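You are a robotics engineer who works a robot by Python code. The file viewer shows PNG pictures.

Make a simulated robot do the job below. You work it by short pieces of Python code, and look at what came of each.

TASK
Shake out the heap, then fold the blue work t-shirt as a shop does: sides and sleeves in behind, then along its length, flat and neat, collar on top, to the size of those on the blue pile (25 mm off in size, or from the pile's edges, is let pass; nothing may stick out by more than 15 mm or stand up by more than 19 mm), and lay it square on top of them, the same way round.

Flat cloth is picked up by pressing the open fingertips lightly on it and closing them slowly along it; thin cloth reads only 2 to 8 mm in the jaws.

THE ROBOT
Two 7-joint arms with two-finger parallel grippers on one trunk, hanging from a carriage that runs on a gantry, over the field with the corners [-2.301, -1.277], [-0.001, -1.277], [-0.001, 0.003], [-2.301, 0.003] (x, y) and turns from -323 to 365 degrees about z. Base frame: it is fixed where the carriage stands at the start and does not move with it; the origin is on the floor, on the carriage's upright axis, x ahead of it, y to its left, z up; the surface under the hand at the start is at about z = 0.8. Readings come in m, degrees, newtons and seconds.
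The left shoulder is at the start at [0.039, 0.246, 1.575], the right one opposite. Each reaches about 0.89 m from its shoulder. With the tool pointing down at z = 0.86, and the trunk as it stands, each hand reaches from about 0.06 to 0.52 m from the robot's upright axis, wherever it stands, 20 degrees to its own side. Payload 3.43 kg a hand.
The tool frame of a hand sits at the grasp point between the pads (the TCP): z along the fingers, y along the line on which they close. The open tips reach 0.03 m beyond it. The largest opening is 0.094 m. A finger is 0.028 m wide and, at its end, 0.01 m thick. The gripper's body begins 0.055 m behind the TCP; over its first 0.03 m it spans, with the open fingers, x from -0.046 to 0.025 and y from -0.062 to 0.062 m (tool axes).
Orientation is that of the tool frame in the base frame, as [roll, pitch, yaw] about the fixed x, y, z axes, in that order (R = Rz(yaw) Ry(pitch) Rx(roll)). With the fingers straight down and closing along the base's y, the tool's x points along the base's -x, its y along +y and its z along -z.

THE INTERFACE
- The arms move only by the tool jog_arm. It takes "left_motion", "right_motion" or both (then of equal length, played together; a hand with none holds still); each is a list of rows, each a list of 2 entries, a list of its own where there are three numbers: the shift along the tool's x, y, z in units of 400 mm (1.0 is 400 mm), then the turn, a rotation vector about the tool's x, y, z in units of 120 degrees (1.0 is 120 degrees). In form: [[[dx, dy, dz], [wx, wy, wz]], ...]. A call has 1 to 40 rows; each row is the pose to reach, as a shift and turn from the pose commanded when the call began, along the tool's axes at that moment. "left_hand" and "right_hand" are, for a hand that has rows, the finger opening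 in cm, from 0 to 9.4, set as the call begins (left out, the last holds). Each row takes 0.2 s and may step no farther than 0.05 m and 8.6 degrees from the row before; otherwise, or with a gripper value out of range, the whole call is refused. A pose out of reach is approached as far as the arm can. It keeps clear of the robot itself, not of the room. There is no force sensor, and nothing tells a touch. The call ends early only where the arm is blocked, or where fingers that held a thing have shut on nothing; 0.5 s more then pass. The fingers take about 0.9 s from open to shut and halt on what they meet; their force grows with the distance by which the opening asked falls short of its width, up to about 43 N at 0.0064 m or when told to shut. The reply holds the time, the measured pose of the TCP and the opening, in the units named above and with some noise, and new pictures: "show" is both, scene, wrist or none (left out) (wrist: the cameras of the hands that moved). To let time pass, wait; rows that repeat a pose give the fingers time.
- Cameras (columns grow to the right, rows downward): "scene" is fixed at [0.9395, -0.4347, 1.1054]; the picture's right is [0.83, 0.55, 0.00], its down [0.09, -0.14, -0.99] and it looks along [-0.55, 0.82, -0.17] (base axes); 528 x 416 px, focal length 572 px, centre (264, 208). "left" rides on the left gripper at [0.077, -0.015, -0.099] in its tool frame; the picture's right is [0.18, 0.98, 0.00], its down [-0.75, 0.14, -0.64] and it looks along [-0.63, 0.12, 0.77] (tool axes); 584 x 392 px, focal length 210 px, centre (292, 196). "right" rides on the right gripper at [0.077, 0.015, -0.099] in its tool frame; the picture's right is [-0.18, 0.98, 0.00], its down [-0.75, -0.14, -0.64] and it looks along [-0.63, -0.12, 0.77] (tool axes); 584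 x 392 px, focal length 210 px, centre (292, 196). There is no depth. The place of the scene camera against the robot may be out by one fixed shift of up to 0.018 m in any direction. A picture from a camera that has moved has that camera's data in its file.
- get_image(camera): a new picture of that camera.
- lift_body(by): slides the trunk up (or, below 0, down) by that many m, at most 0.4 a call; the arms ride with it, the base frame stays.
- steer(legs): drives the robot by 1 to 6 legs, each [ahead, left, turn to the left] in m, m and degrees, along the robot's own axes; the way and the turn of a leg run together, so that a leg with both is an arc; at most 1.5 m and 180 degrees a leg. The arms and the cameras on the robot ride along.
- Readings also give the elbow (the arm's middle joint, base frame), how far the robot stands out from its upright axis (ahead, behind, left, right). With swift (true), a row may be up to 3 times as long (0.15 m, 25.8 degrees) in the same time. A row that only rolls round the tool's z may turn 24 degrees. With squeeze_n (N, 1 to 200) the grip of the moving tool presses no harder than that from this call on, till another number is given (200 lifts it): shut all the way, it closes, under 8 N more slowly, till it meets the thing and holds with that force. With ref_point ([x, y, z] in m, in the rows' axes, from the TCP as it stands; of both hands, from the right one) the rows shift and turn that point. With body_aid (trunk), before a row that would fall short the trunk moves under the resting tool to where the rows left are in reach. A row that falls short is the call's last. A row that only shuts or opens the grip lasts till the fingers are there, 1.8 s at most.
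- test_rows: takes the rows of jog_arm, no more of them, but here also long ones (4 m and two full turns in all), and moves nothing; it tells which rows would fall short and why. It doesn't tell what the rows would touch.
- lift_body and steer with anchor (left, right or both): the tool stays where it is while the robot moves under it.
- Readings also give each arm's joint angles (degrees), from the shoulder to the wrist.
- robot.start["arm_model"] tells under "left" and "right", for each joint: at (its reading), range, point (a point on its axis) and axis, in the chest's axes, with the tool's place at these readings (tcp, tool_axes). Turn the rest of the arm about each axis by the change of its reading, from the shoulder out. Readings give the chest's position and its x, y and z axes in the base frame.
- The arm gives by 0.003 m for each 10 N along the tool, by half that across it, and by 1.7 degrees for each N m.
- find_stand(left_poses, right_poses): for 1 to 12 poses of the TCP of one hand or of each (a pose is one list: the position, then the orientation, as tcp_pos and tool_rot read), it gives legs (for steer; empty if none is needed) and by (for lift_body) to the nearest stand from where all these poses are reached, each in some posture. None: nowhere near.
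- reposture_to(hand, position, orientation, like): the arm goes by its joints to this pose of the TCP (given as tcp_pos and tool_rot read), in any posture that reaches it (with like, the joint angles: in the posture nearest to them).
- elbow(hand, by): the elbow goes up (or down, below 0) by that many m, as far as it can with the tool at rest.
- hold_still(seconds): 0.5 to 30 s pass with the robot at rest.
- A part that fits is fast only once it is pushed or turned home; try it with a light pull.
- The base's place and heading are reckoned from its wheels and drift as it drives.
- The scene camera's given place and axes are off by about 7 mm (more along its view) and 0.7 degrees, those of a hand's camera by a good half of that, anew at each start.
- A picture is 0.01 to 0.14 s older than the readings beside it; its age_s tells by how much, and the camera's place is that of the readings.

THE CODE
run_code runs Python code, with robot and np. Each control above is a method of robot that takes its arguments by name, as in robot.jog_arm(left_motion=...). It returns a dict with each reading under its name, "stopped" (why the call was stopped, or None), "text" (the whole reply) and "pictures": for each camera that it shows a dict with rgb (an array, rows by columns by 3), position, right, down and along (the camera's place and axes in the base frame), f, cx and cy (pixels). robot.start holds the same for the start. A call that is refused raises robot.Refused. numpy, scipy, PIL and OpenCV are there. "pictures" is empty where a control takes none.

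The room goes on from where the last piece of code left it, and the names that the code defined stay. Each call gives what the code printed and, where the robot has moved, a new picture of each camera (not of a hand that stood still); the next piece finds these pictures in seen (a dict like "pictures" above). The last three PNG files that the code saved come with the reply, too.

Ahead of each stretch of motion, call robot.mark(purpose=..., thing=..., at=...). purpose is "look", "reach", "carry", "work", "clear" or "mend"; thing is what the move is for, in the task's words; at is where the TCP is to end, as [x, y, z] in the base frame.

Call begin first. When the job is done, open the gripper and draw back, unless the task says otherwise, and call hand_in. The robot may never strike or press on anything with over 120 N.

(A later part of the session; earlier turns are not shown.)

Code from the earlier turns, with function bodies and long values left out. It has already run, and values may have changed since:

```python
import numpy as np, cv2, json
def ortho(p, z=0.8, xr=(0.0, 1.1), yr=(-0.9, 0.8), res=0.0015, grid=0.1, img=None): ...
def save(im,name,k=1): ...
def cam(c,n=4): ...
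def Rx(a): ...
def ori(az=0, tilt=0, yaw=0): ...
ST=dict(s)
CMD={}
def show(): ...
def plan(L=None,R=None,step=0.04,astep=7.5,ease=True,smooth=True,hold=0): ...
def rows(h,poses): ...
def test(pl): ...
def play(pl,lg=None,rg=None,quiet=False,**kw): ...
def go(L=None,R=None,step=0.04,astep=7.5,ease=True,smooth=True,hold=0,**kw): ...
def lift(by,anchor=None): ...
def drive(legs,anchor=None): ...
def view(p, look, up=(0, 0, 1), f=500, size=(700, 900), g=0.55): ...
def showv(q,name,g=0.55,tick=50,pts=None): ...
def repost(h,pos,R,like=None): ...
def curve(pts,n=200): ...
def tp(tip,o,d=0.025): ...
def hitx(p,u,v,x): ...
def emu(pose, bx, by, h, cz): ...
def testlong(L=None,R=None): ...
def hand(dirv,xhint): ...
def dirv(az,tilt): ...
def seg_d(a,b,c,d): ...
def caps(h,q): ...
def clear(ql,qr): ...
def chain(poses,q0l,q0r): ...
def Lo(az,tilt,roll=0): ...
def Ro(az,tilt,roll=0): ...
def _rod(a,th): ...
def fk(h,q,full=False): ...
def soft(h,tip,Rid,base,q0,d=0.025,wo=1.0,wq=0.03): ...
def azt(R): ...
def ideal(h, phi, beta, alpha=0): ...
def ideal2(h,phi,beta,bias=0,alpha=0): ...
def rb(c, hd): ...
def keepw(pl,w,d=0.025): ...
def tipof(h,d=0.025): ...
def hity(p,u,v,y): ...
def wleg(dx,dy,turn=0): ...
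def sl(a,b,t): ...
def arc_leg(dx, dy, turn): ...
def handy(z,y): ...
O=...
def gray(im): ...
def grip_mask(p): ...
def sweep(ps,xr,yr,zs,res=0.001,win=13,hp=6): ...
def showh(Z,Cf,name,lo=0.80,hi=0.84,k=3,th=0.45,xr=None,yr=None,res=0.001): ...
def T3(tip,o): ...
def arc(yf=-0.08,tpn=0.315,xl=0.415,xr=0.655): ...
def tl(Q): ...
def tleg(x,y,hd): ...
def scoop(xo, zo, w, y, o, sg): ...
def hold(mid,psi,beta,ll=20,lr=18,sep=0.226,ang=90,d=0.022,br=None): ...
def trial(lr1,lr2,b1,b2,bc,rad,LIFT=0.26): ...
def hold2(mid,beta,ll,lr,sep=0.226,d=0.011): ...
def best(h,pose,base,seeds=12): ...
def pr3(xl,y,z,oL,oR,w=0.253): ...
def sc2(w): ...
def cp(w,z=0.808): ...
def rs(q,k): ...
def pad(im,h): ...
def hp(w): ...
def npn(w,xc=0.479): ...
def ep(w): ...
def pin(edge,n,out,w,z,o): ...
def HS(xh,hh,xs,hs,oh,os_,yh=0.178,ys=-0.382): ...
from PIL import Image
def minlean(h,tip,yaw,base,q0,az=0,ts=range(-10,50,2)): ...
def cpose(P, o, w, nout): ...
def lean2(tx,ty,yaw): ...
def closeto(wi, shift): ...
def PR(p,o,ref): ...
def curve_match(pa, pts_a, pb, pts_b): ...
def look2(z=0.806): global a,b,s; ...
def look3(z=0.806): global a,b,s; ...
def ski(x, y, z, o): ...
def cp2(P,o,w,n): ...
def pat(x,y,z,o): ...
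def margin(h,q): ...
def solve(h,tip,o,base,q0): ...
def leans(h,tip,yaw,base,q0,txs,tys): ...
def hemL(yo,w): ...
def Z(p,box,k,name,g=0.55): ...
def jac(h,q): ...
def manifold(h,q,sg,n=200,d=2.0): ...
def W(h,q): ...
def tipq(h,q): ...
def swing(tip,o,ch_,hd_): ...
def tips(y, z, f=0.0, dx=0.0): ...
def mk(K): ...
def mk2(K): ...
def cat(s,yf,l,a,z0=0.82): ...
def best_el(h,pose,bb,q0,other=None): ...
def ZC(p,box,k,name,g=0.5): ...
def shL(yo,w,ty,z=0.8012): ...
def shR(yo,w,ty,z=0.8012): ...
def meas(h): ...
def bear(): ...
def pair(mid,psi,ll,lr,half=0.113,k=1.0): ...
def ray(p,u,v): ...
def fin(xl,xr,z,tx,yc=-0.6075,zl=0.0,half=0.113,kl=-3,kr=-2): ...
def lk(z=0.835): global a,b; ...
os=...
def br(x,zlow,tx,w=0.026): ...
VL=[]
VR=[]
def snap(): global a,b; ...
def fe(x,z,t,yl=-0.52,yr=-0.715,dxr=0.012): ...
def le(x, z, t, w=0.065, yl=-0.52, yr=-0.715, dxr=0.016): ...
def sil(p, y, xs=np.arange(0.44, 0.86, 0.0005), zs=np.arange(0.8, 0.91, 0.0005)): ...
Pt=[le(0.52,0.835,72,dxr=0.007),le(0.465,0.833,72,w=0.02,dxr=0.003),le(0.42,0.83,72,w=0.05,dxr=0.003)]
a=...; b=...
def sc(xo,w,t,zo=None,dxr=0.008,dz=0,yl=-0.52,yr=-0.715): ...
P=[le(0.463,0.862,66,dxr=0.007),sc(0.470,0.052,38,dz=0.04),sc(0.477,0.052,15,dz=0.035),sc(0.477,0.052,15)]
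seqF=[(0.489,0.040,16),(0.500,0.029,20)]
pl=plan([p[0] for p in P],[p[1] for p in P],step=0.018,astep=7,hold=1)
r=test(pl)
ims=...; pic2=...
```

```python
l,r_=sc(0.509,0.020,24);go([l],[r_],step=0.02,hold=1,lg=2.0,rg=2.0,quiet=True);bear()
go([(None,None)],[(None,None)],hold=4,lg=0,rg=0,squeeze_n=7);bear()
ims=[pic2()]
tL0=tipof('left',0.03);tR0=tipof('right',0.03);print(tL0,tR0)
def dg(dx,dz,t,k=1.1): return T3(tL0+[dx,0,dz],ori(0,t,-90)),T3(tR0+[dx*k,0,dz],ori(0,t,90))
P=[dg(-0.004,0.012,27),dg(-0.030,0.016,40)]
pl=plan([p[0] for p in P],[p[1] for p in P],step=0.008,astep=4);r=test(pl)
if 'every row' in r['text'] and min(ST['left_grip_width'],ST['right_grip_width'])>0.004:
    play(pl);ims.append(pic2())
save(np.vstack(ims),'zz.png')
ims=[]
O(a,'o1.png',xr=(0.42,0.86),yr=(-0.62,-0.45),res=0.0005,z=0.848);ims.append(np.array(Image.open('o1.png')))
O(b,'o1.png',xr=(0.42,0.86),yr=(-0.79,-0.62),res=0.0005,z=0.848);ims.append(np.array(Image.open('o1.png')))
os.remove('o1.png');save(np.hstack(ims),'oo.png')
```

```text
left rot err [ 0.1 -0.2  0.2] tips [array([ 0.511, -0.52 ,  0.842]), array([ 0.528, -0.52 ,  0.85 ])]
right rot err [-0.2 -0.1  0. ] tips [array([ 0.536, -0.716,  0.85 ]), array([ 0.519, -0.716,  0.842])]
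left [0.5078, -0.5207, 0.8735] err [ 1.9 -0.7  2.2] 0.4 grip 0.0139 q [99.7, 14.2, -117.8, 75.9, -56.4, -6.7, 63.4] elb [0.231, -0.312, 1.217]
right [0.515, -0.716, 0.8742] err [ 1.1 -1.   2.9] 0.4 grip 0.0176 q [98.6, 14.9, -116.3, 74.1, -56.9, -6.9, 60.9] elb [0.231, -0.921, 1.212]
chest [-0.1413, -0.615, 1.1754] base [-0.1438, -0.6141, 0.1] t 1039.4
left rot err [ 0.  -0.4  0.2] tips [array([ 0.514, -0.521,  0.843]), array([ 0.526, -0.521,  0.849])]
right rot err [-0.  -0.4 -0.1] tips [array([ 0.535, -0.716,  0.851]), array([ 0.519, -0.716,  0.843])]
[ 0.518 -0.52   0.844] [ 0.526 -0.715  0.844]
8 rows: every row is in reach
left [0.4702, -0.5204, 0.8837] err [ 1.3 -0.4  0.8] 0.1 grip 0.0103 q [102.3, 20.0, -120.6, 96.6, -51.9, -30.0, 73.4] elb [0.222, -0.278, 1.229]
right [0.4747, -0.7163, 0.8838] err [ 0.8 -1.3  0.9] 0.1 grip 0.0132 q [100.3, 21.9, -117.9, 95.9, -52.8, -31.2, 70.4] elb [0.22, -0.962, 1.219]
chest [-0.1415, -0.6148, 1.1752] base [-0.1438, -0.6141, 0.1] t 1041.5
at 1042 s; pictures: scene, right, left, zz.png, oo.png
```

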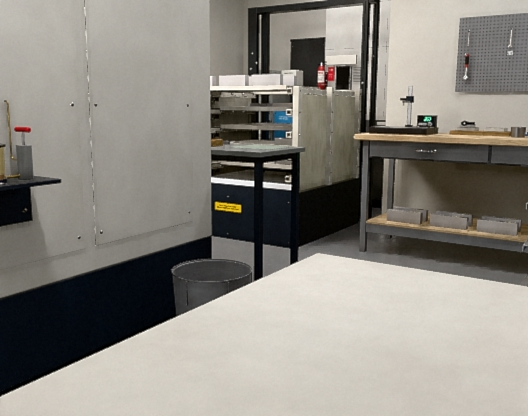

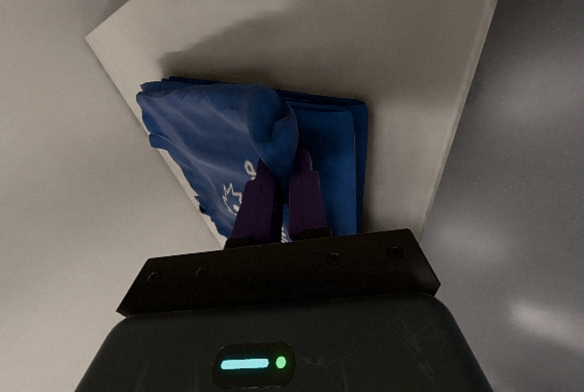

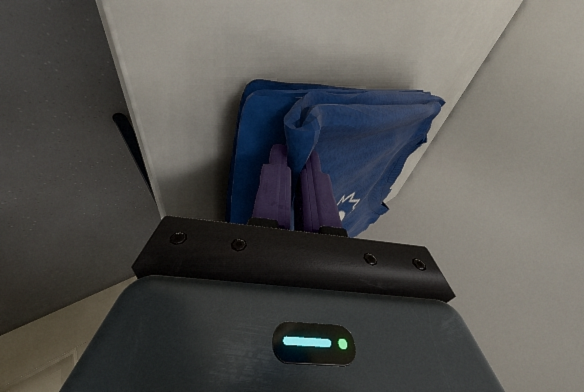

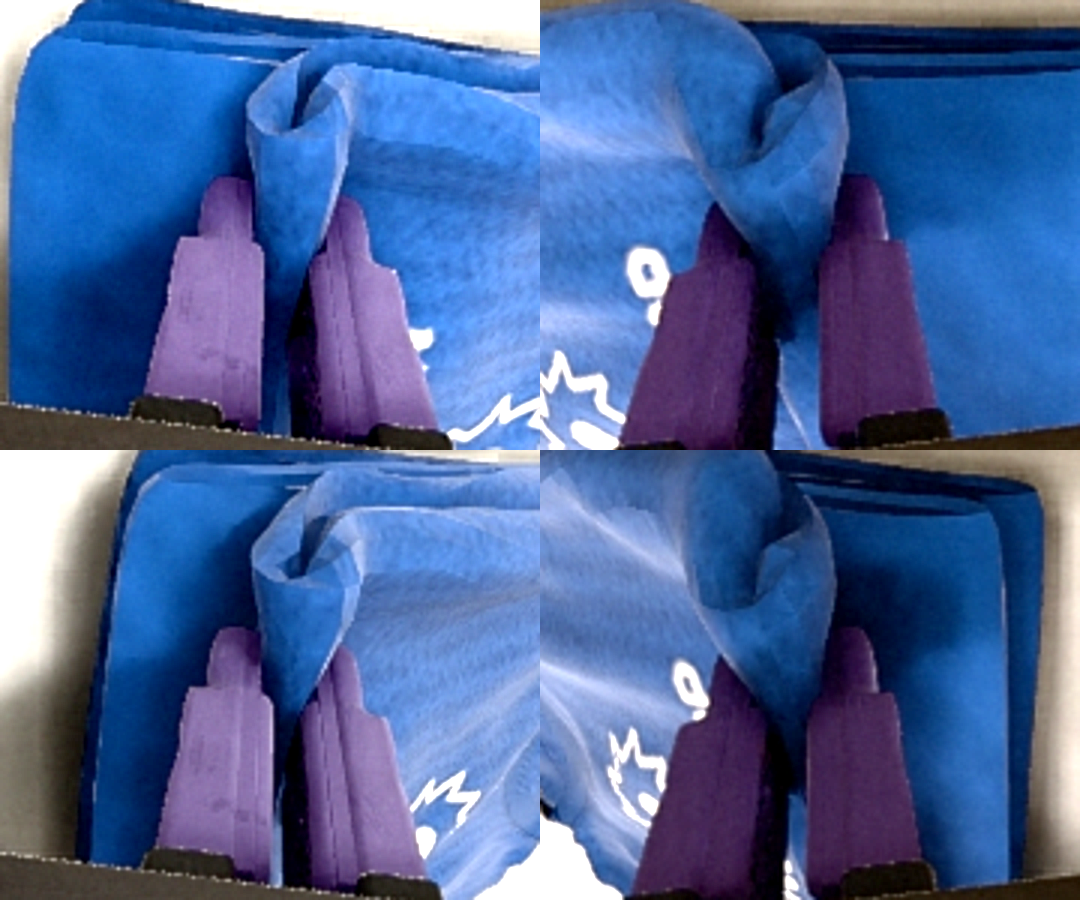

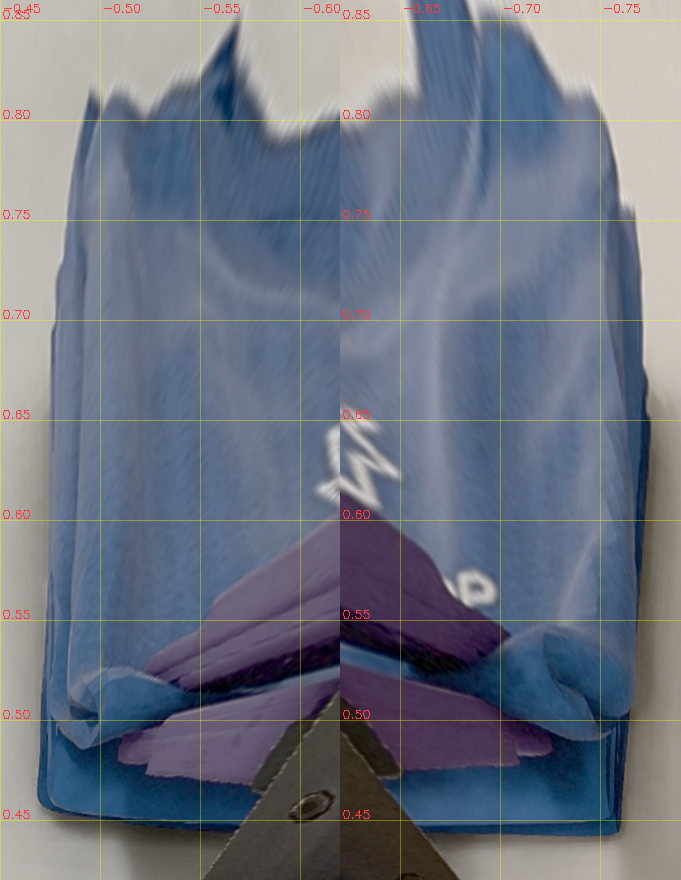

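```python
P=[dg(-0.042,0.012,52),dg(-0.048,0.008,62)]
pl=plan([p[0] for p in P],[p[1] for p in P],step=0.008,astep=5);r=test(pl)
if 'every row' in r['text']:
    play(pl);bear();ims=[pic2()]
    xl=tL0[0]-0.048;dxr=tR0[0]-0.0528-xl
    e0=xl-0.016*np.cos(np.radians(62))
    P0=le(e0,0.8385,62,w=0.04,dxr=dxr)
    P=[le(e0-0.02,0.838,62,w=0.04,dxr=dxr),le(e0-0.048,0.836,62,w=0.04,dxr=dxr),le(e0-0.06,0.86,56,w=0.04,dxr=dxr)]
    pl0=plan([P0[0]],[P0[1]],step=0.005,hold=2,ease=False)
    sv=dict(CMD);CMD['left'],CMD['right']=P0
    pl1=plan([p[0] for p in P],[p[1] for p in P],step=0.012,astep=4)
    CMD.update(sv);pl={h:pl0[h]+pl1[h] for h in pl0}
    r=test(pl)
    if 'every row' in r['text']:
        play(pl,lg=4.0,rg=4.0,squeeze_n=200);ims.append(pic2())
    save(np.vstack(ims),'zz.png')
```

```text
6 rows: every row is in reach
left [0.4451, -0.5206, 0.8672] err [ 1.5 -0.6  1.2] 0.2 grip 0.0097 q [98.8, 18.4, -129.7, 105.9, -40.7, -63.0, 76.9] elb [0.227, -0.285, 1.206]
right [0.4476, -0.7162, 0.8668] err [ 0.8 -1.2  0.8] 0.1 grip 0.0121 q [97.9, 20.9, -128.9, 106.2, -37.3, -63.1, 71.8] elb [0.223, -0.96, 1.201]
chest [-0.1414, -0.6149, 1.1756] base [-0.1438, -0.6141, 0.1] t 1043.4
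left rot err [-0.1 -0.2  0. ] tips [array([ 0.469, -0.521,  0.849]), array([ 0.474, -0.521,  0.858])]
right rot err [-0.  -0.1  0. ] tips [array([ 0.477, -0.716,  0.858]), array([ 0.471, -0.716,  0.847])]
13 rows: every row is in reach
left [0.3959, -0.5201, 0.9022] err [ 1.4 -0.1  0.6] 0.2 grip 0.0396 q [94.4, 25.1, -112.7, 115.6, -66.9, -61.3, 87.1] elb [0.217, -0.251, 1.188]
right [0.3984, -0.7162, 0.9024] err [ 0.7 -1.2  0.8] 0.3 grip 0.0403 q [92.7, 27.7, -110.6, 115.9, -65.2, -62.1, 82.6] elb [0.212, -0.993, 1.179]
chest [-0.1417, -0.6148, 1.1751] base [-0.1438, -0.6141, 0.1] t 1046.5
at 1046 s; pictures: scene, right, left, zz.png
```

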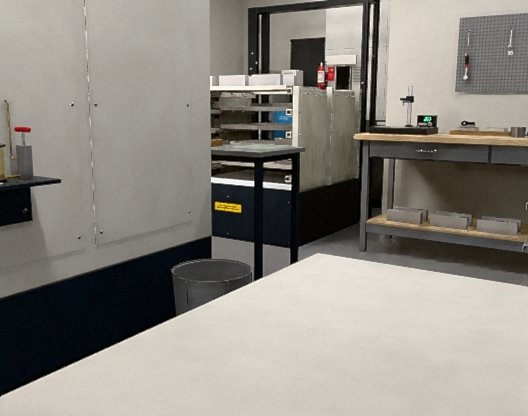

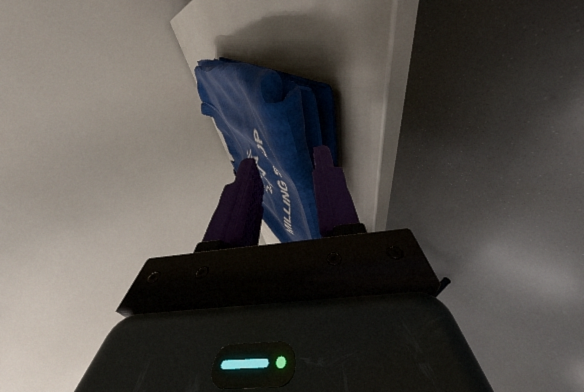

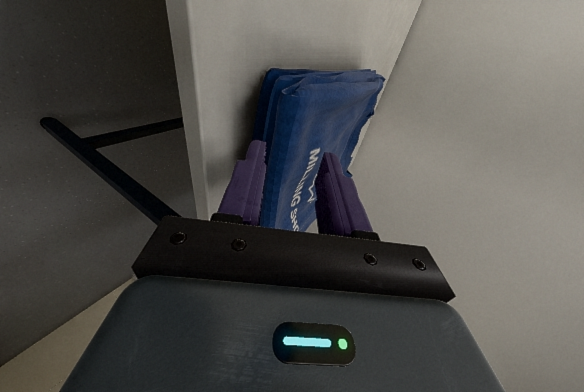

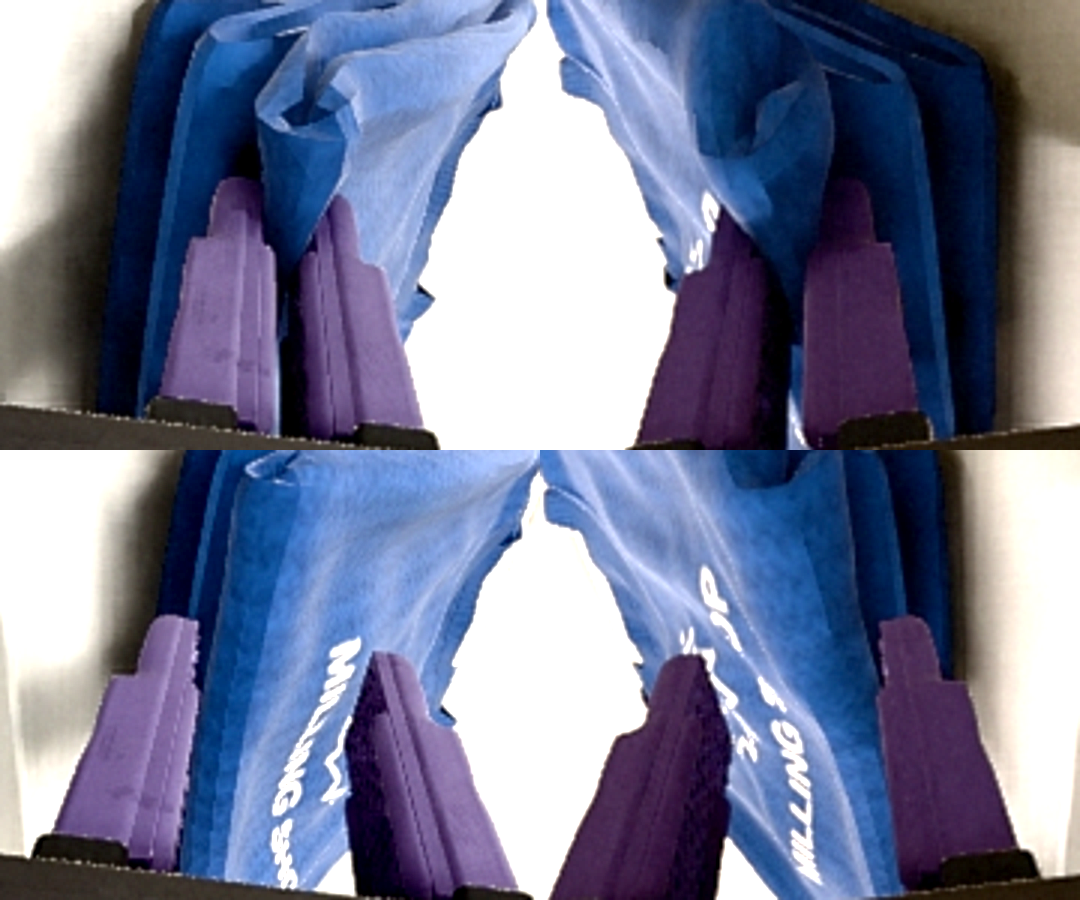

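```python
VL=[];VR=[]
P=[fe(0.44,0.97,35,-0.512,-0.722,0),fe(0.49,1.04,14,-0.503,-0.729,0)]
pl=plan([p[0] for p in P],[p[1] for p in P],step=0.03,astep=7);r=test(pl)
def survey(name='oo.png',z=0.852,k=(-2,-1)):
    zs=np.arange(0.815,0.895,0.001)
    Z1,C1=sweep([VL[i] for i in k],(0.42,0.84),(-0.79,-0.45),zs,win=15);Z2,C2=sweep([VR[i] for i in k],(0.42,0.84),(-0.79,-0.45),zs,win=15)
    Zc=np.where(C1>C2,Z1,Z2);Cc=np.maximum(C1,C2)
    showh(Zc,Cc,'h.png',lo=0.83,hi=0.885,k=3,th=0.45)
    for nm,i in(('oa.png',k[0]),('ob.png',k[-1])):
        O(VL[i],'o1.png',xr=(0.41,0.85),yr=(-0.72,-0.45),res=0.0005,z=z);O(VR[i],'o2.png',xr=(0.41,0.85),yr=(-0.79,-0.52),res=0.0005,z=z)
        im=np.hstack([np.array(Image.open('o1.png')),np.array(Image.open('o2.png'))]);os.remove('o1.png');os.remove('o2.png');save(im,nm)
    return Zc,Cc
if 'every row' in r['text']:
    play(pl,lg=2.0,rg=2.0,quiet=True);snap()
    r=drive([[0.138,0,0]]);snap()
    Zc,Cc=survey()
```

```text
8 rows: every row is in reach
left [0.6225, -0.5036, 1.0695] err [0. 0. 0.] 0.0 grip 0.0196 q [121.2, 13.3, -117.3, 73.1, -72.4, 22.5, 59.3] elb [0.333, -0.318, 1.336]
right [0.6221, -0.7299, 1.0697] err [0. 0. 0.] 0.0 grip 0.0202 q [121.9, 13.4, -118.5, 73.5, -71.5, 23.5, 59.5] elb [0.331, -0.913, 1.339]
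chest [-0.0028, -0.615, 1.1741] base [-0.0026, -0.6156, -0.1] t 1050.5
at 1050 s; pictures: scene, right, left, h.png, oa.png, ob.png
```

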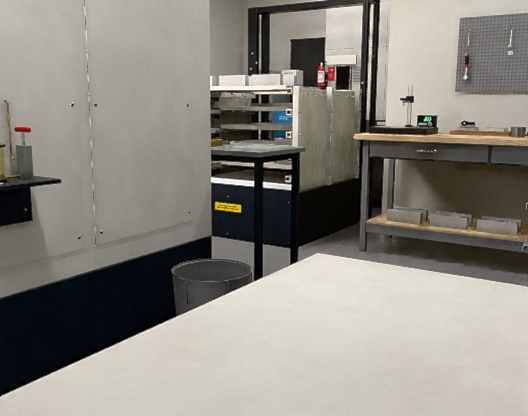

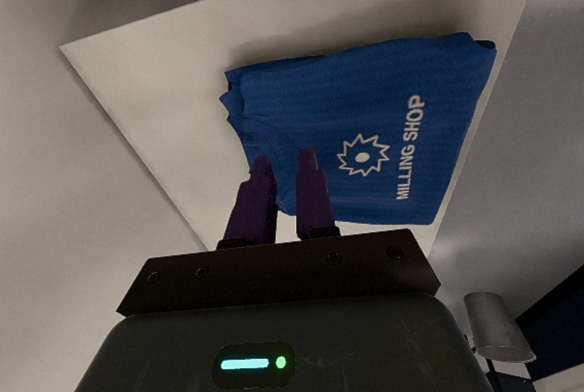

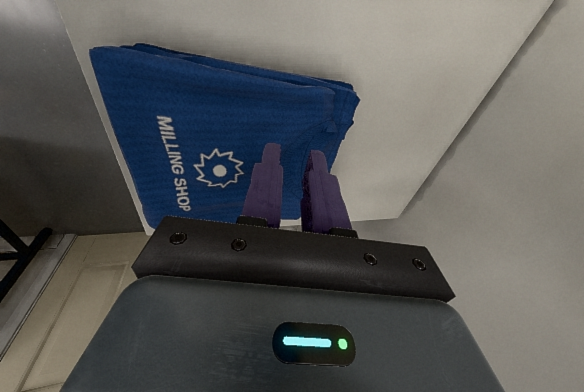

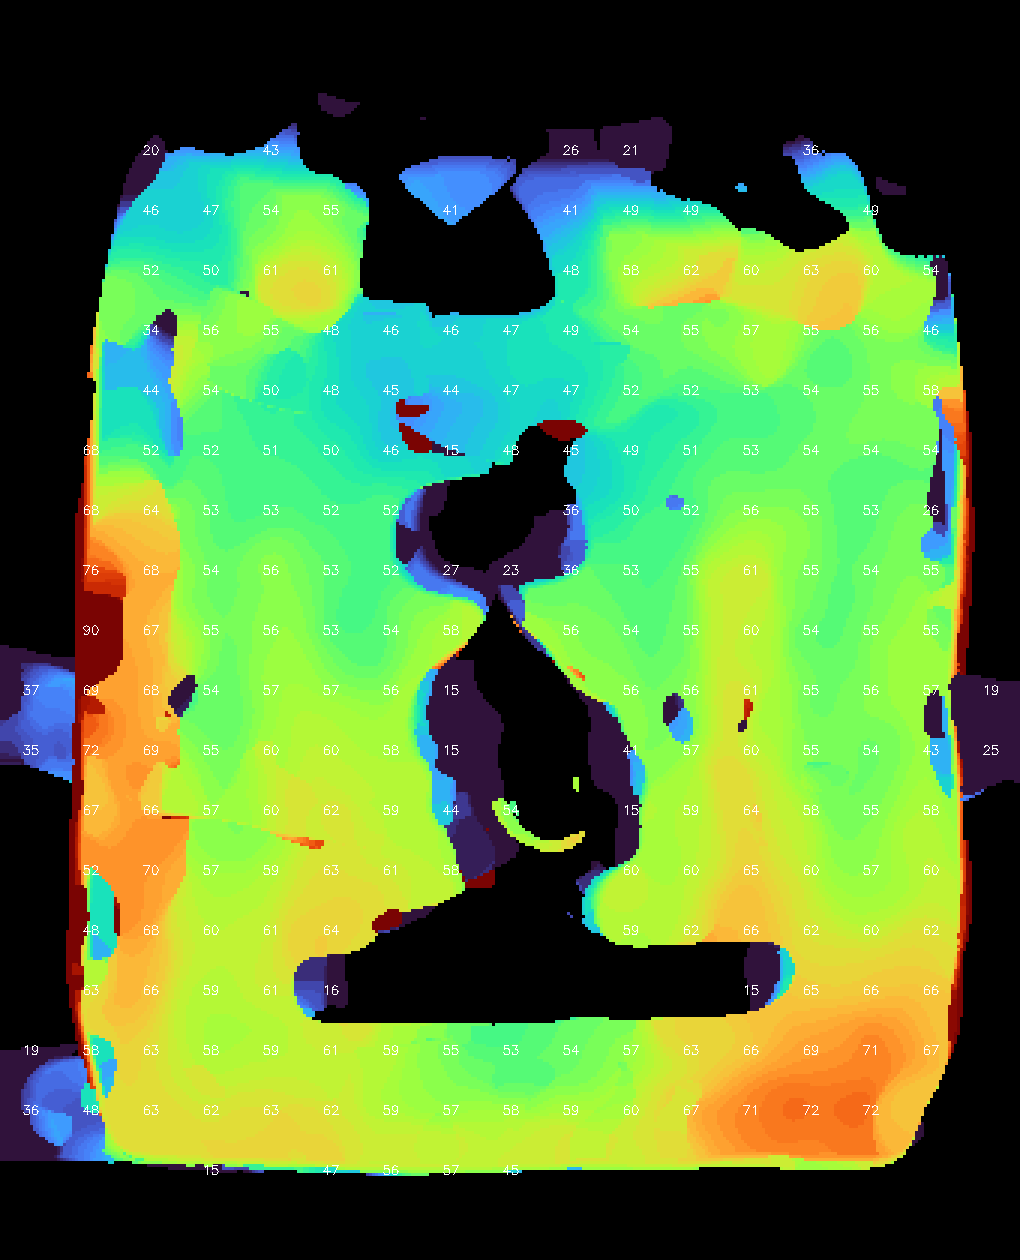

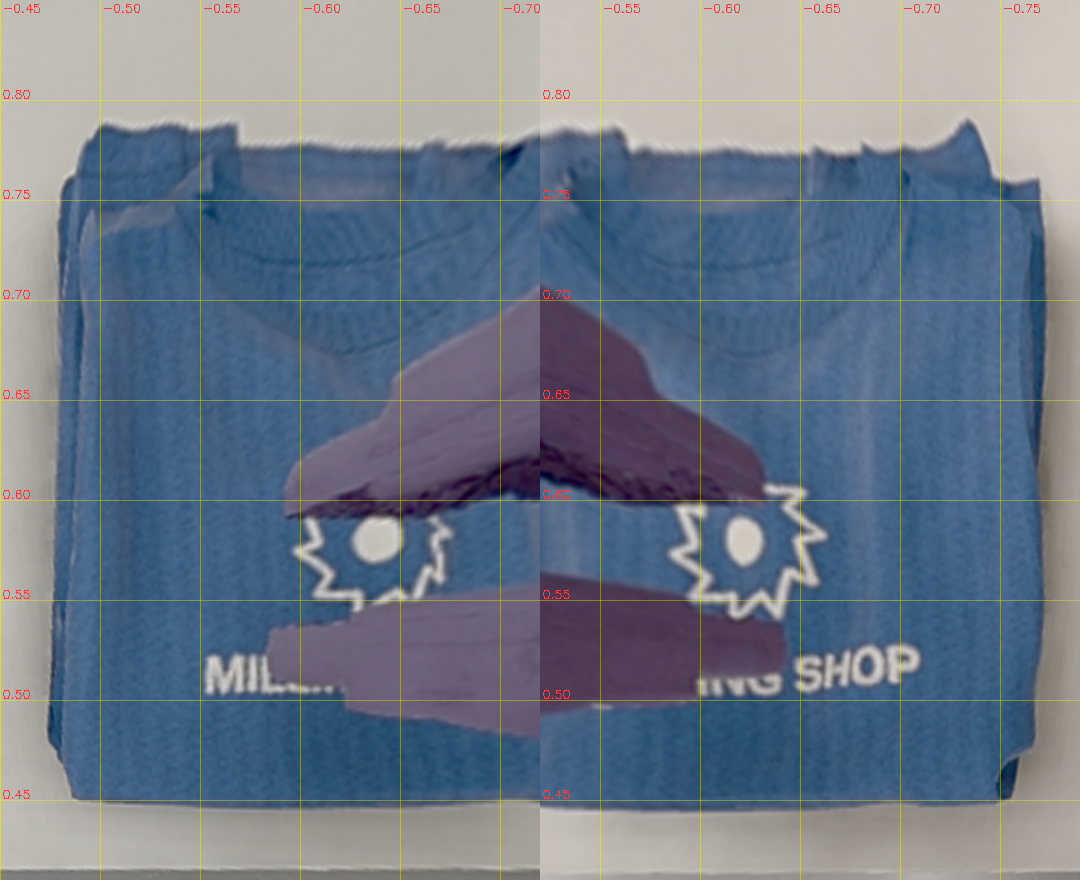

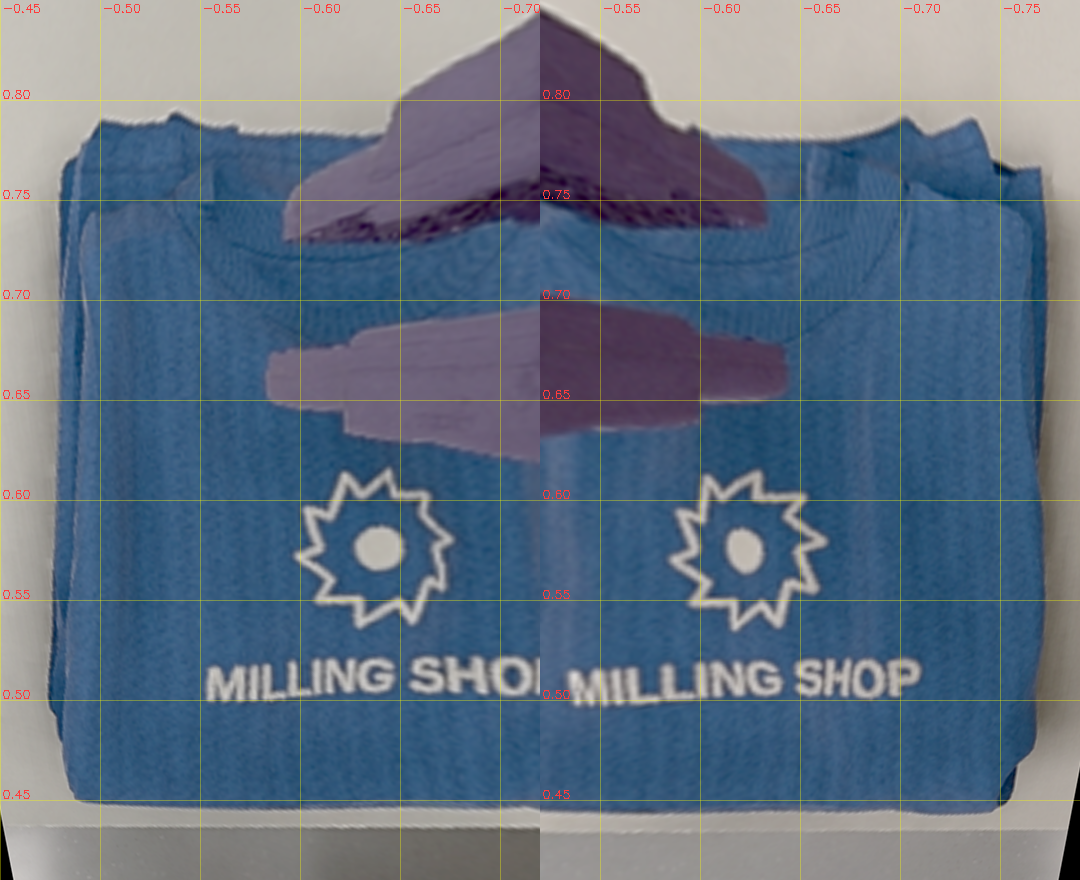

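```python
robot.mark(purpose='work',thing='smooth the folded blue work t-shirt out to the collar end of the pile',at=[0.75,-0.505,0.88])
def ed(x,y,z,t,yaw,w=0.0):
    k=w/2+0.01;tr=np.radians(t);return T3(np.array([x+k*np.cos(tr),y,z+k*np.sin(tr)]),ori(0,t,yaw))
def e2(xl,xr,z,t,dy=0.0,w=0.02,yl=-0.517,yr=-0.733): return ed(xl,yl+dy,z,t,-90,w),ed(xr,yr+dy,z,t,90,w)
P=[e2(0.705,0.712,0.93,24),e2(0.718,0.724,0.875,26)]
pl=plan([p[0] for p in P],[p[1] for p in P],step=0.025,astep=6);r=test(pl)
if 'every row' in r['text']:
    play(pl);snap()
    ZC(a,(190,70,400,240),5,'z1.png');ZC(b,(180,70,390,245),5,'z2.png')
```

```text
10 rows: every row is in reach
left [0.7225, -0.5174, 0.9111] err [-0.3 -0.4  0.4] 0.1 grip 0.0196 q [101.7, 5.1, -124.8, 55.0, -52.1, 7.2, 56.9] elb [0.374, -0.365, 1.226]
right [0.7294, -0.7329, 0.911] err [0.6 0.1 0.3] 0.1 grip 0.0202 q [102.1, 6.4, -126.7, 54.5, -50.5, 9.0, 55.8] elb [0.374, -0.874, 1.227]
chest [-0.0021, -0.615, 1.1745] base [-0.0022, -0.6156, -0.1] t 1053.4
at 1053 s; pictures: scene, right, left, z1.png, z2.png
```

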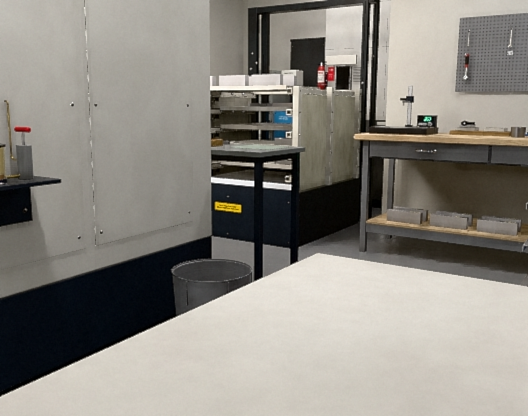

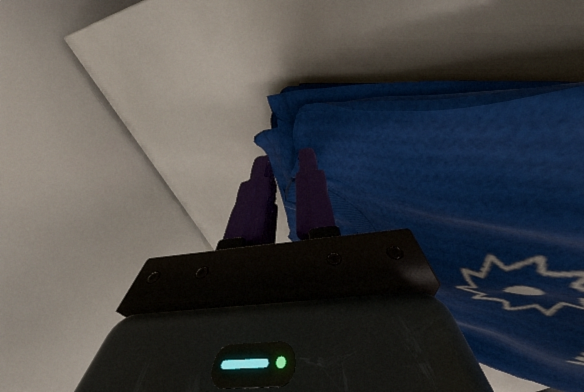

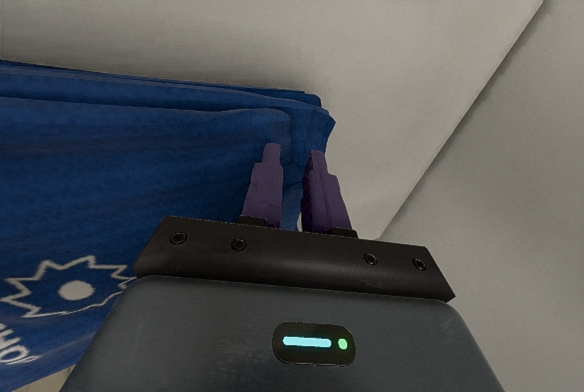

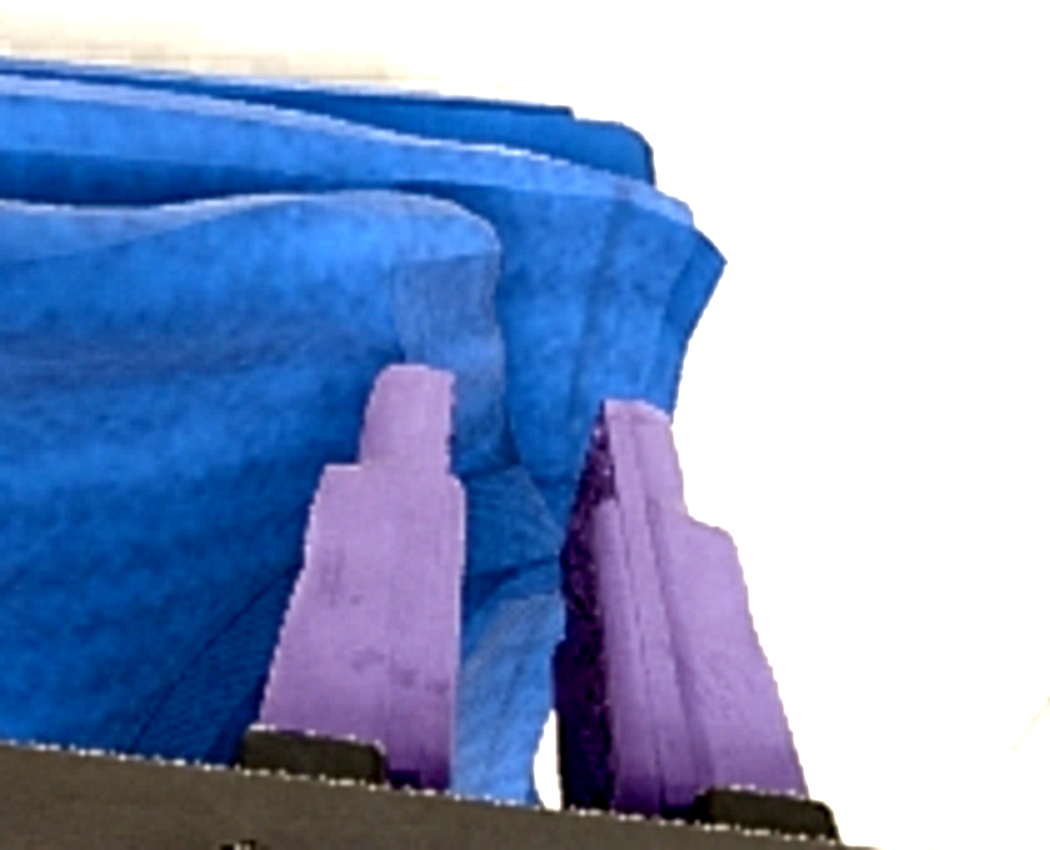

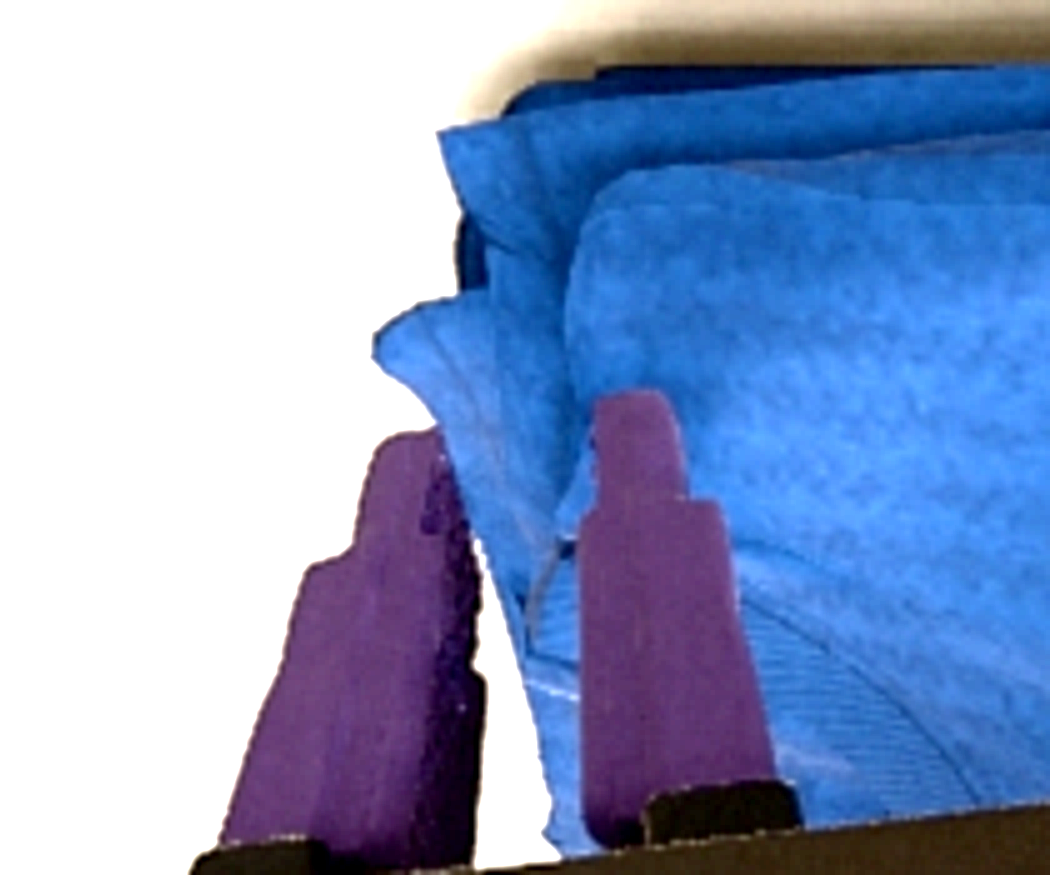

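```python
def cmp2(pairs,z=0.85,xr=(0.62,0.84)):
    ims=[]
    for p in [q[0] for q in pairs]: O(p,'o1.png',xr=xr,yr=(-0.58,-0.46),res=0.0004,z=z,grid=0.02);ims.append(np.array(Image.open('o1.png')))
    for p in [q[1] for q in pairs]: O(p,'o1.png',xr=xr,yr=(-0.785,-0.665),res=0.0004,z=z,grid=0.02);ims.append(np.array(Image.open('o1.png')))
    os.remove('o1.png');save(np.hstack(ims),'oo.png')
P=[e2(0.719,0.725,0.8483,26)]
pl=plan([p[0] for p in P],[p[1] for p in P],step=0.01,hold=1);play(pl);bear()
a0=cam('left',3);b0=cam('right',3)
P=[e2(0.737,0.742,0.8483,26,dy=0.006)]
pl=plan([p[0] for p in P],[p[1] for p in P],step=0.005,hold=1);r=test(pl)
if 'every row' in r['text']:
    play(pl);a=cam('left',3);b=cam('right',3);cmp2([(a0,b0),(a,b)],z=0.845)
```

```text
left [0.7233, -0.517, 0.8846] err [-0.5  0.   0.6] 0.1 grip 0.0196 q [98.8, 4.5, -125.2, 53.3, -50.5, 6.0, 56.4] elb [0.376, -0.368, 1.209]
right [0.7304, -0.7328, 0.885] err [0.6 0.2 1. ] 0.1 grip 0.0202 q [99.2, 5.8, -127.0, 52.7, -48.9, 7.8, 55.3] elb [0.376, -0.871, 1.21]
chest [-0.002, -0.615, 1.1746] base [-0.0022, -0.6156, -0.1] t 1054.7
left rot err [ 0.1 -0.1 -0. ] tips [array([ 0.728, -0.517,  0.853]), array([ 0.745, -0.517,  0.862])]
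right rot err [-0.   0.   0.1] tips [array([ 0.753, -0.733,  0.863]), array([ 0.735, -0.733,  0.854])]
6 rows: every row is in reach
left [0.7412, -0.5106, 0.8841] err [-0.6  0.4  0.1] 0.0 grip 0.0196 q [96.8, 1.9, -126.6, 45.2, -49.8, 9.8, 53.3] elb [0.377, -0.383, 1.198]
right [0.747, -0.7274, 0.8847] err [ 0.2 -0.4  0.7] 0.1 grip 0.0202 q [95.9, 1.9, -125.6, 42.5, -50.3, 10.4, 50.7] elb [0.377, -0.847, 1.193]
chest [-0.0021, -0.615, 1.1763] base [-0.0022, -0.6156, -0.1] t 1056.1
at 1056 s; pictures: scene, right, left, oo.png
```

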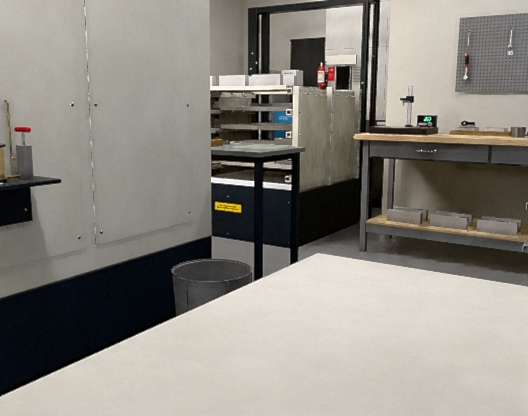

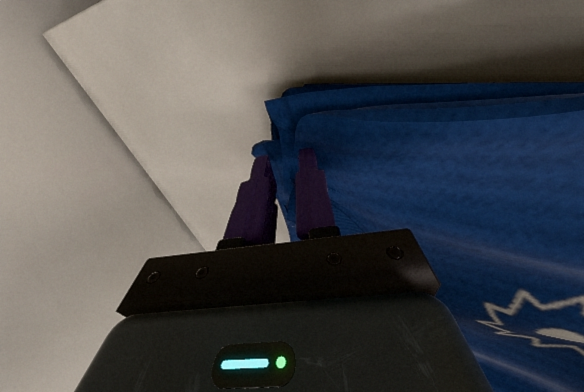

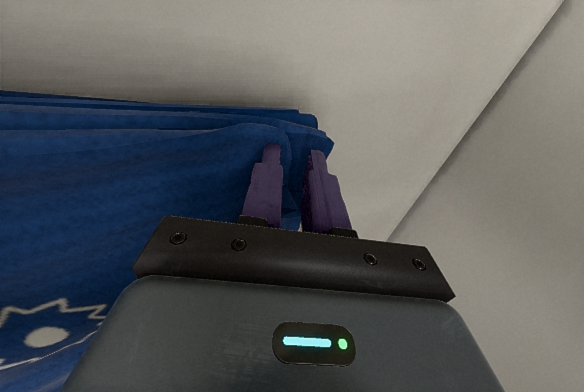

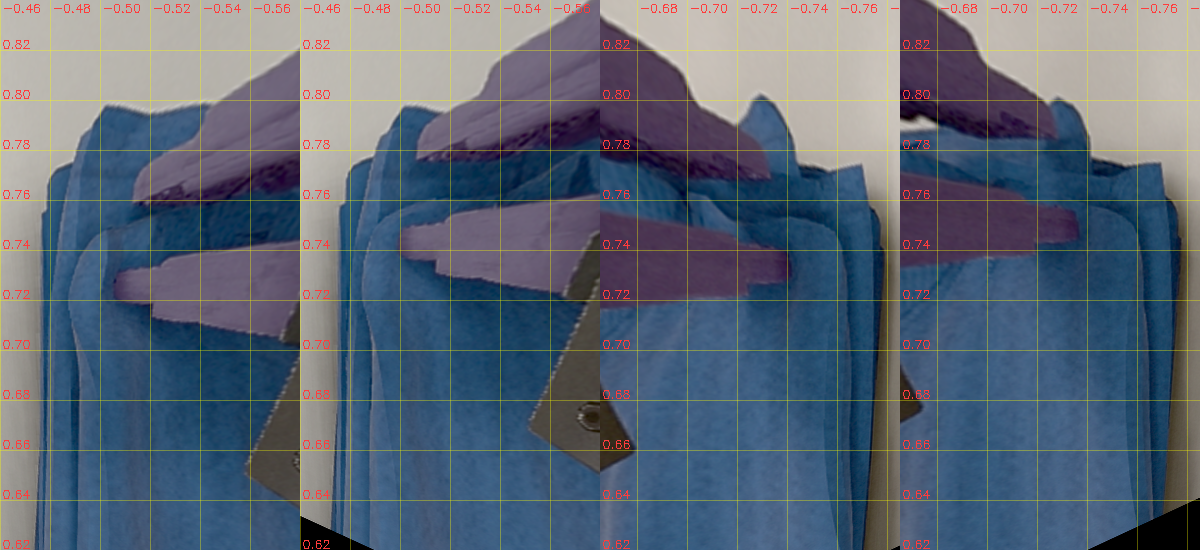

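```python
a0,b0=a,b
go([e2(0.737,0.742,0.8455,26,dy=0.006)[0]],[e2(0.737,0.742,0.8455,26,dy=0.006)[1]],step=0.01,hold=1)
P=[e2(0.752,0.756,0.8455,28,dy=0.010)]
pl=plan([p[0] for p in P],[p[1] for p in P],step=0.005,hold=1);r=test(pl)
if 'every row' in r['text']:
    play(pl);a=cam('left',3);b=cam('right',3);cmp2([(a0,b0),(a,b)],z=0.845)
```

```text
left [0.7411, -0.511, 0.8828] err [-0.7  0.   1.6] 0.1 grip 0.0196 q [96.7, 2.0, -126.5, 45.3, -49.7, 9.6, 53.3] elb [0.377, -0.382, 1.198]
right [0.7474, -0.7271, 0.8826] err [ 0.6 -0.1  1.4] 0.1 grip 0.0202 q [95.7, 1.8, -125.7, 42.3, -50.1, 10.3, 50.7] elb [0.377, -0.847, 1.192]
chest [-0.002, -0.615, 1.1763] base [-0.0022, -0.6156, -0.1] t 1056.8
5 rows: every row is in reach
left [0.7541, -0.5077, 0.8823] err [-1.5 -0.7  0.9] 0.1 grip 0.0196 q [95.5, 0.9, -127.2, 41.6, -48.1, 9.7, 52.0] elb [0.377, -0.388, 1.19]
right [0.7588, -0.7229, 0.8823] err [-0.8  0.1  0.9] 0.2 grip 0.0202 q [94.4, -0.1, -126.3, 38.4, -48.7, 10.1, 50.0] elb [0.377, -0.836, 1.184]
chest [-0.0023, -0.6153, 1.1763] base [-0.0022, -0.6156, -0.1] t 1058.1
at 1058 s; pictures: scene, right, left, oo.png
```

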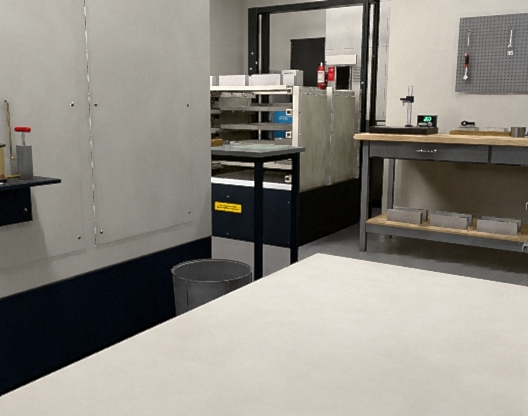

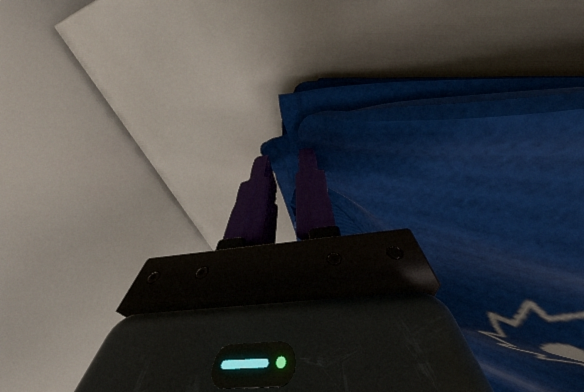

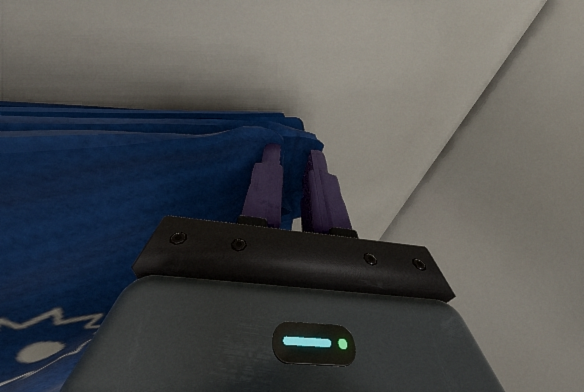

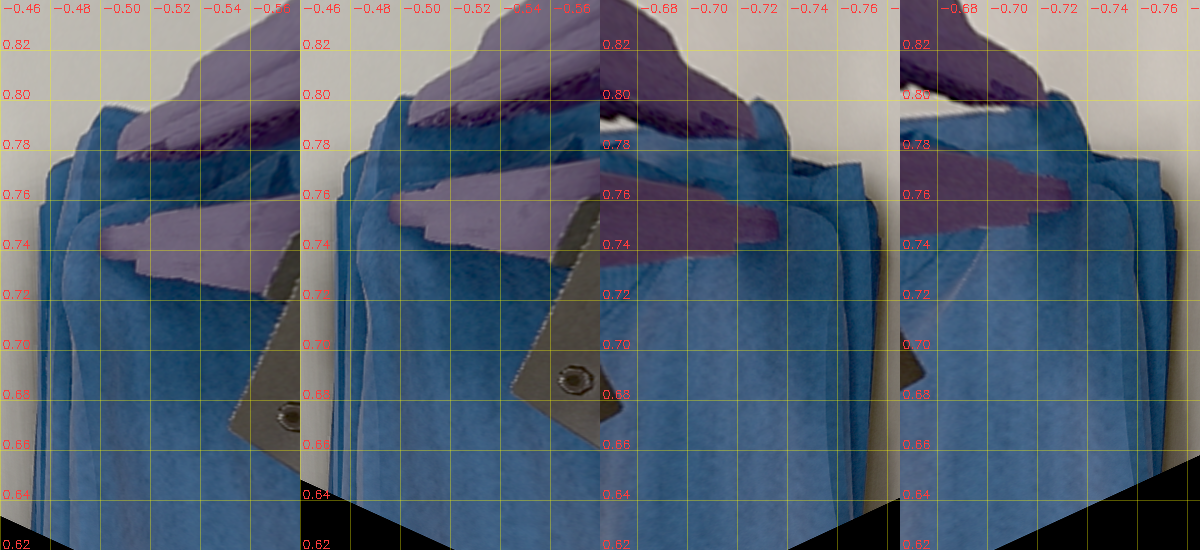

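```python
def sd(x,yl,yr,z,t,roll=0):
    # closing along y; z is the height of the fingertips' lowest corner
    zc=z+0.014*np.sin(np.radians(t))
    return T3(np.array([x,yl,zc]),lean2(t,-roll,-180)),T3(np.array([x+0.003,yr,zc]),lean2(t,roll,180))
P=[e2(0.745,0.75,0.885,28,dy=0.01),(T3(np.array([0.74,-0.50,0.925]),lean2(26,0,-135)),T3(np.array([0.743,-0.735,0.925]),lean2(26,0,135))),sd(0.735,-0.492,-0.742,0.90,22)]
Pt=[sd(0.735,-0.492,-0.742,0.849,22),sd(0.765,-0.497,-0.735,0.875,28),sd(0.768,-0.497,-0.735,0.85,28)]
qL=np.array(ST['left_joint angles']);qR=np.array(ST['right_joint angles']);bb=(*ST['chest position'][:2],0,ST['chest position'][2])
chain([(l,r_,bb) for l,r_ in P+Pt],qL,qR)
pl=plan([p[0] for p in P],[p[1] for p in P],step=0.02,astep=7.5);r=test(pl)
test(plan([p[0] for p in P+Pt],[p[1] for p in P+Pt],step=0.02,astep=7.5))
```

```text
L [ 100.    3. -125.   47.  -51.    9.   53.] 0 0 [ 0.38 -0.38  1.22] | R [  99.    2. -124.   44.  -52.   10.   51.] 0 0 [ 0.38 -0.85  1.21] | clr 0.1
L [ 110.    4. -137.   59.  -45.   17.   20.] 0 0 [ 0.36 -0.37  1.27] | R [ 110.    5. -136.   58.  -46.   17.   18.] 0 0 [ 0.36 -0.87  1.27] | clr 0.115
L [ 110.    1. -144.   57.  -40.   24.  -22.] 0 0 [ 0.36 -0.38  1.27] | R [ 110.    2. -144.   56.  -40.   25.  -23.] 0 0 [ 0.37 -0.85  1.27] | clr 0.125
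L [ 104.    1. -144.   54.  -38.   21.  -22.] 0 0 [ 0.37 -0.38  1.24] | R [ 104.    1. -144.   53.  -38.   21.  -23.] 0 0 [ 0.37 -0.85  1.23] | clr 0.128
L [ 105.    0. -144.   52.  -37.   18.  -23.] 0 0 [ 0.37 -0.39  1.24] | R [ 104.   -0. -144.   50.  -37.   19.  -23.] 0 0 [ 0.37 -0.84  1.24] | clr 0.119
L [ 101.   -1. -144.   48.  -36.   17.  -24.] 0 0 [ 0.37 -0.39  1.22] | R [ 101.   -1. -144.   47.  -36.   18.  -24.] 0 0 [ 0.37 -0.84  1.21] | clr 0.119
16 rows: every row is in reach
21 rows: every row is in reach
at 1058 s; pictures: scene
```

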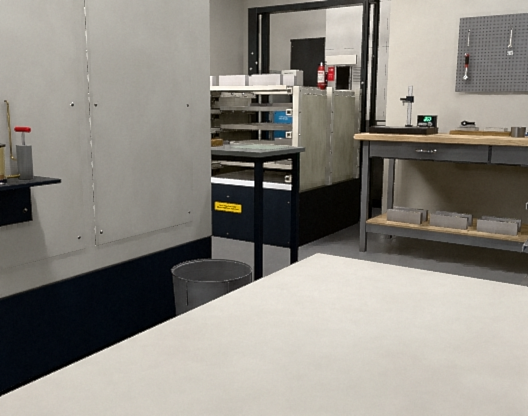

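```python
robot.mark(purpose='reach',thing='shoulders of the folded blue work t-shirt',at=[0.724,-0.492,0.88])
pl=plan([p[0] for p in P],[p[1] for p in P],step=0.02,astep=7.5)
pa={h:v[:3] for h,v in pl.items()};pb={h:v[3:] for h,v in pl.items()}
play(pa,quiet=True);play(pb,lg=3.6,rg=3.6)
a=cam('left',6);b=cam('right',6)
O(a,'o1.png',xr=(0.62,0.84),yr=(-0.62,-0.45),res=0.0003,z=0.85,grid=0.02,g=0.45);O(b,'o2.png',xr=(0.62,0.84),yr=(-0.79,-0.62),res=0.0003,z=0.85,grid=0.02,g=0.45)
im=np.hstack([np.array(Image.open('o1.png')),np.array(Image.open('o2.png'))]);os.remove('o1.png');os.remove('o2.png');save(im,'oo.png')
ZC(a,(170,40,470,240),4,'z1.png');ZC(b,(110,40,410,245),4,'z2.png');print(a['position'],b['position'])
```

```text
left [0.7235, -0.4924, 0.9329] err [-0.3 -0.4 -0.2] 0.1 grip 0.0356 q [104.1, 5.6, -126.5, 52.0, -54.8, 15.2, -36.3] elb [0.372, -0.361, 1.238]
right [0.727, -0.7424, 0.9339] err [ 0.2 -0.4  0.8] 0.1 grip 0.0363 q [104.2, 5.5, -127.7, 51.2, -54.0, 16.4, -36.1] elb [0.372, -0.869, 1.239]
chest [-0.002, -0.6151, 1.1737] base [-0.0022, -0.6156, -0.1] t 1062.3
[ 0.759 -0.477  1.055] [ 0.764 -0.759  1.055]
at 1062 s; pictures: scene, right, left, oo.png, z1.png, z2.png
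```

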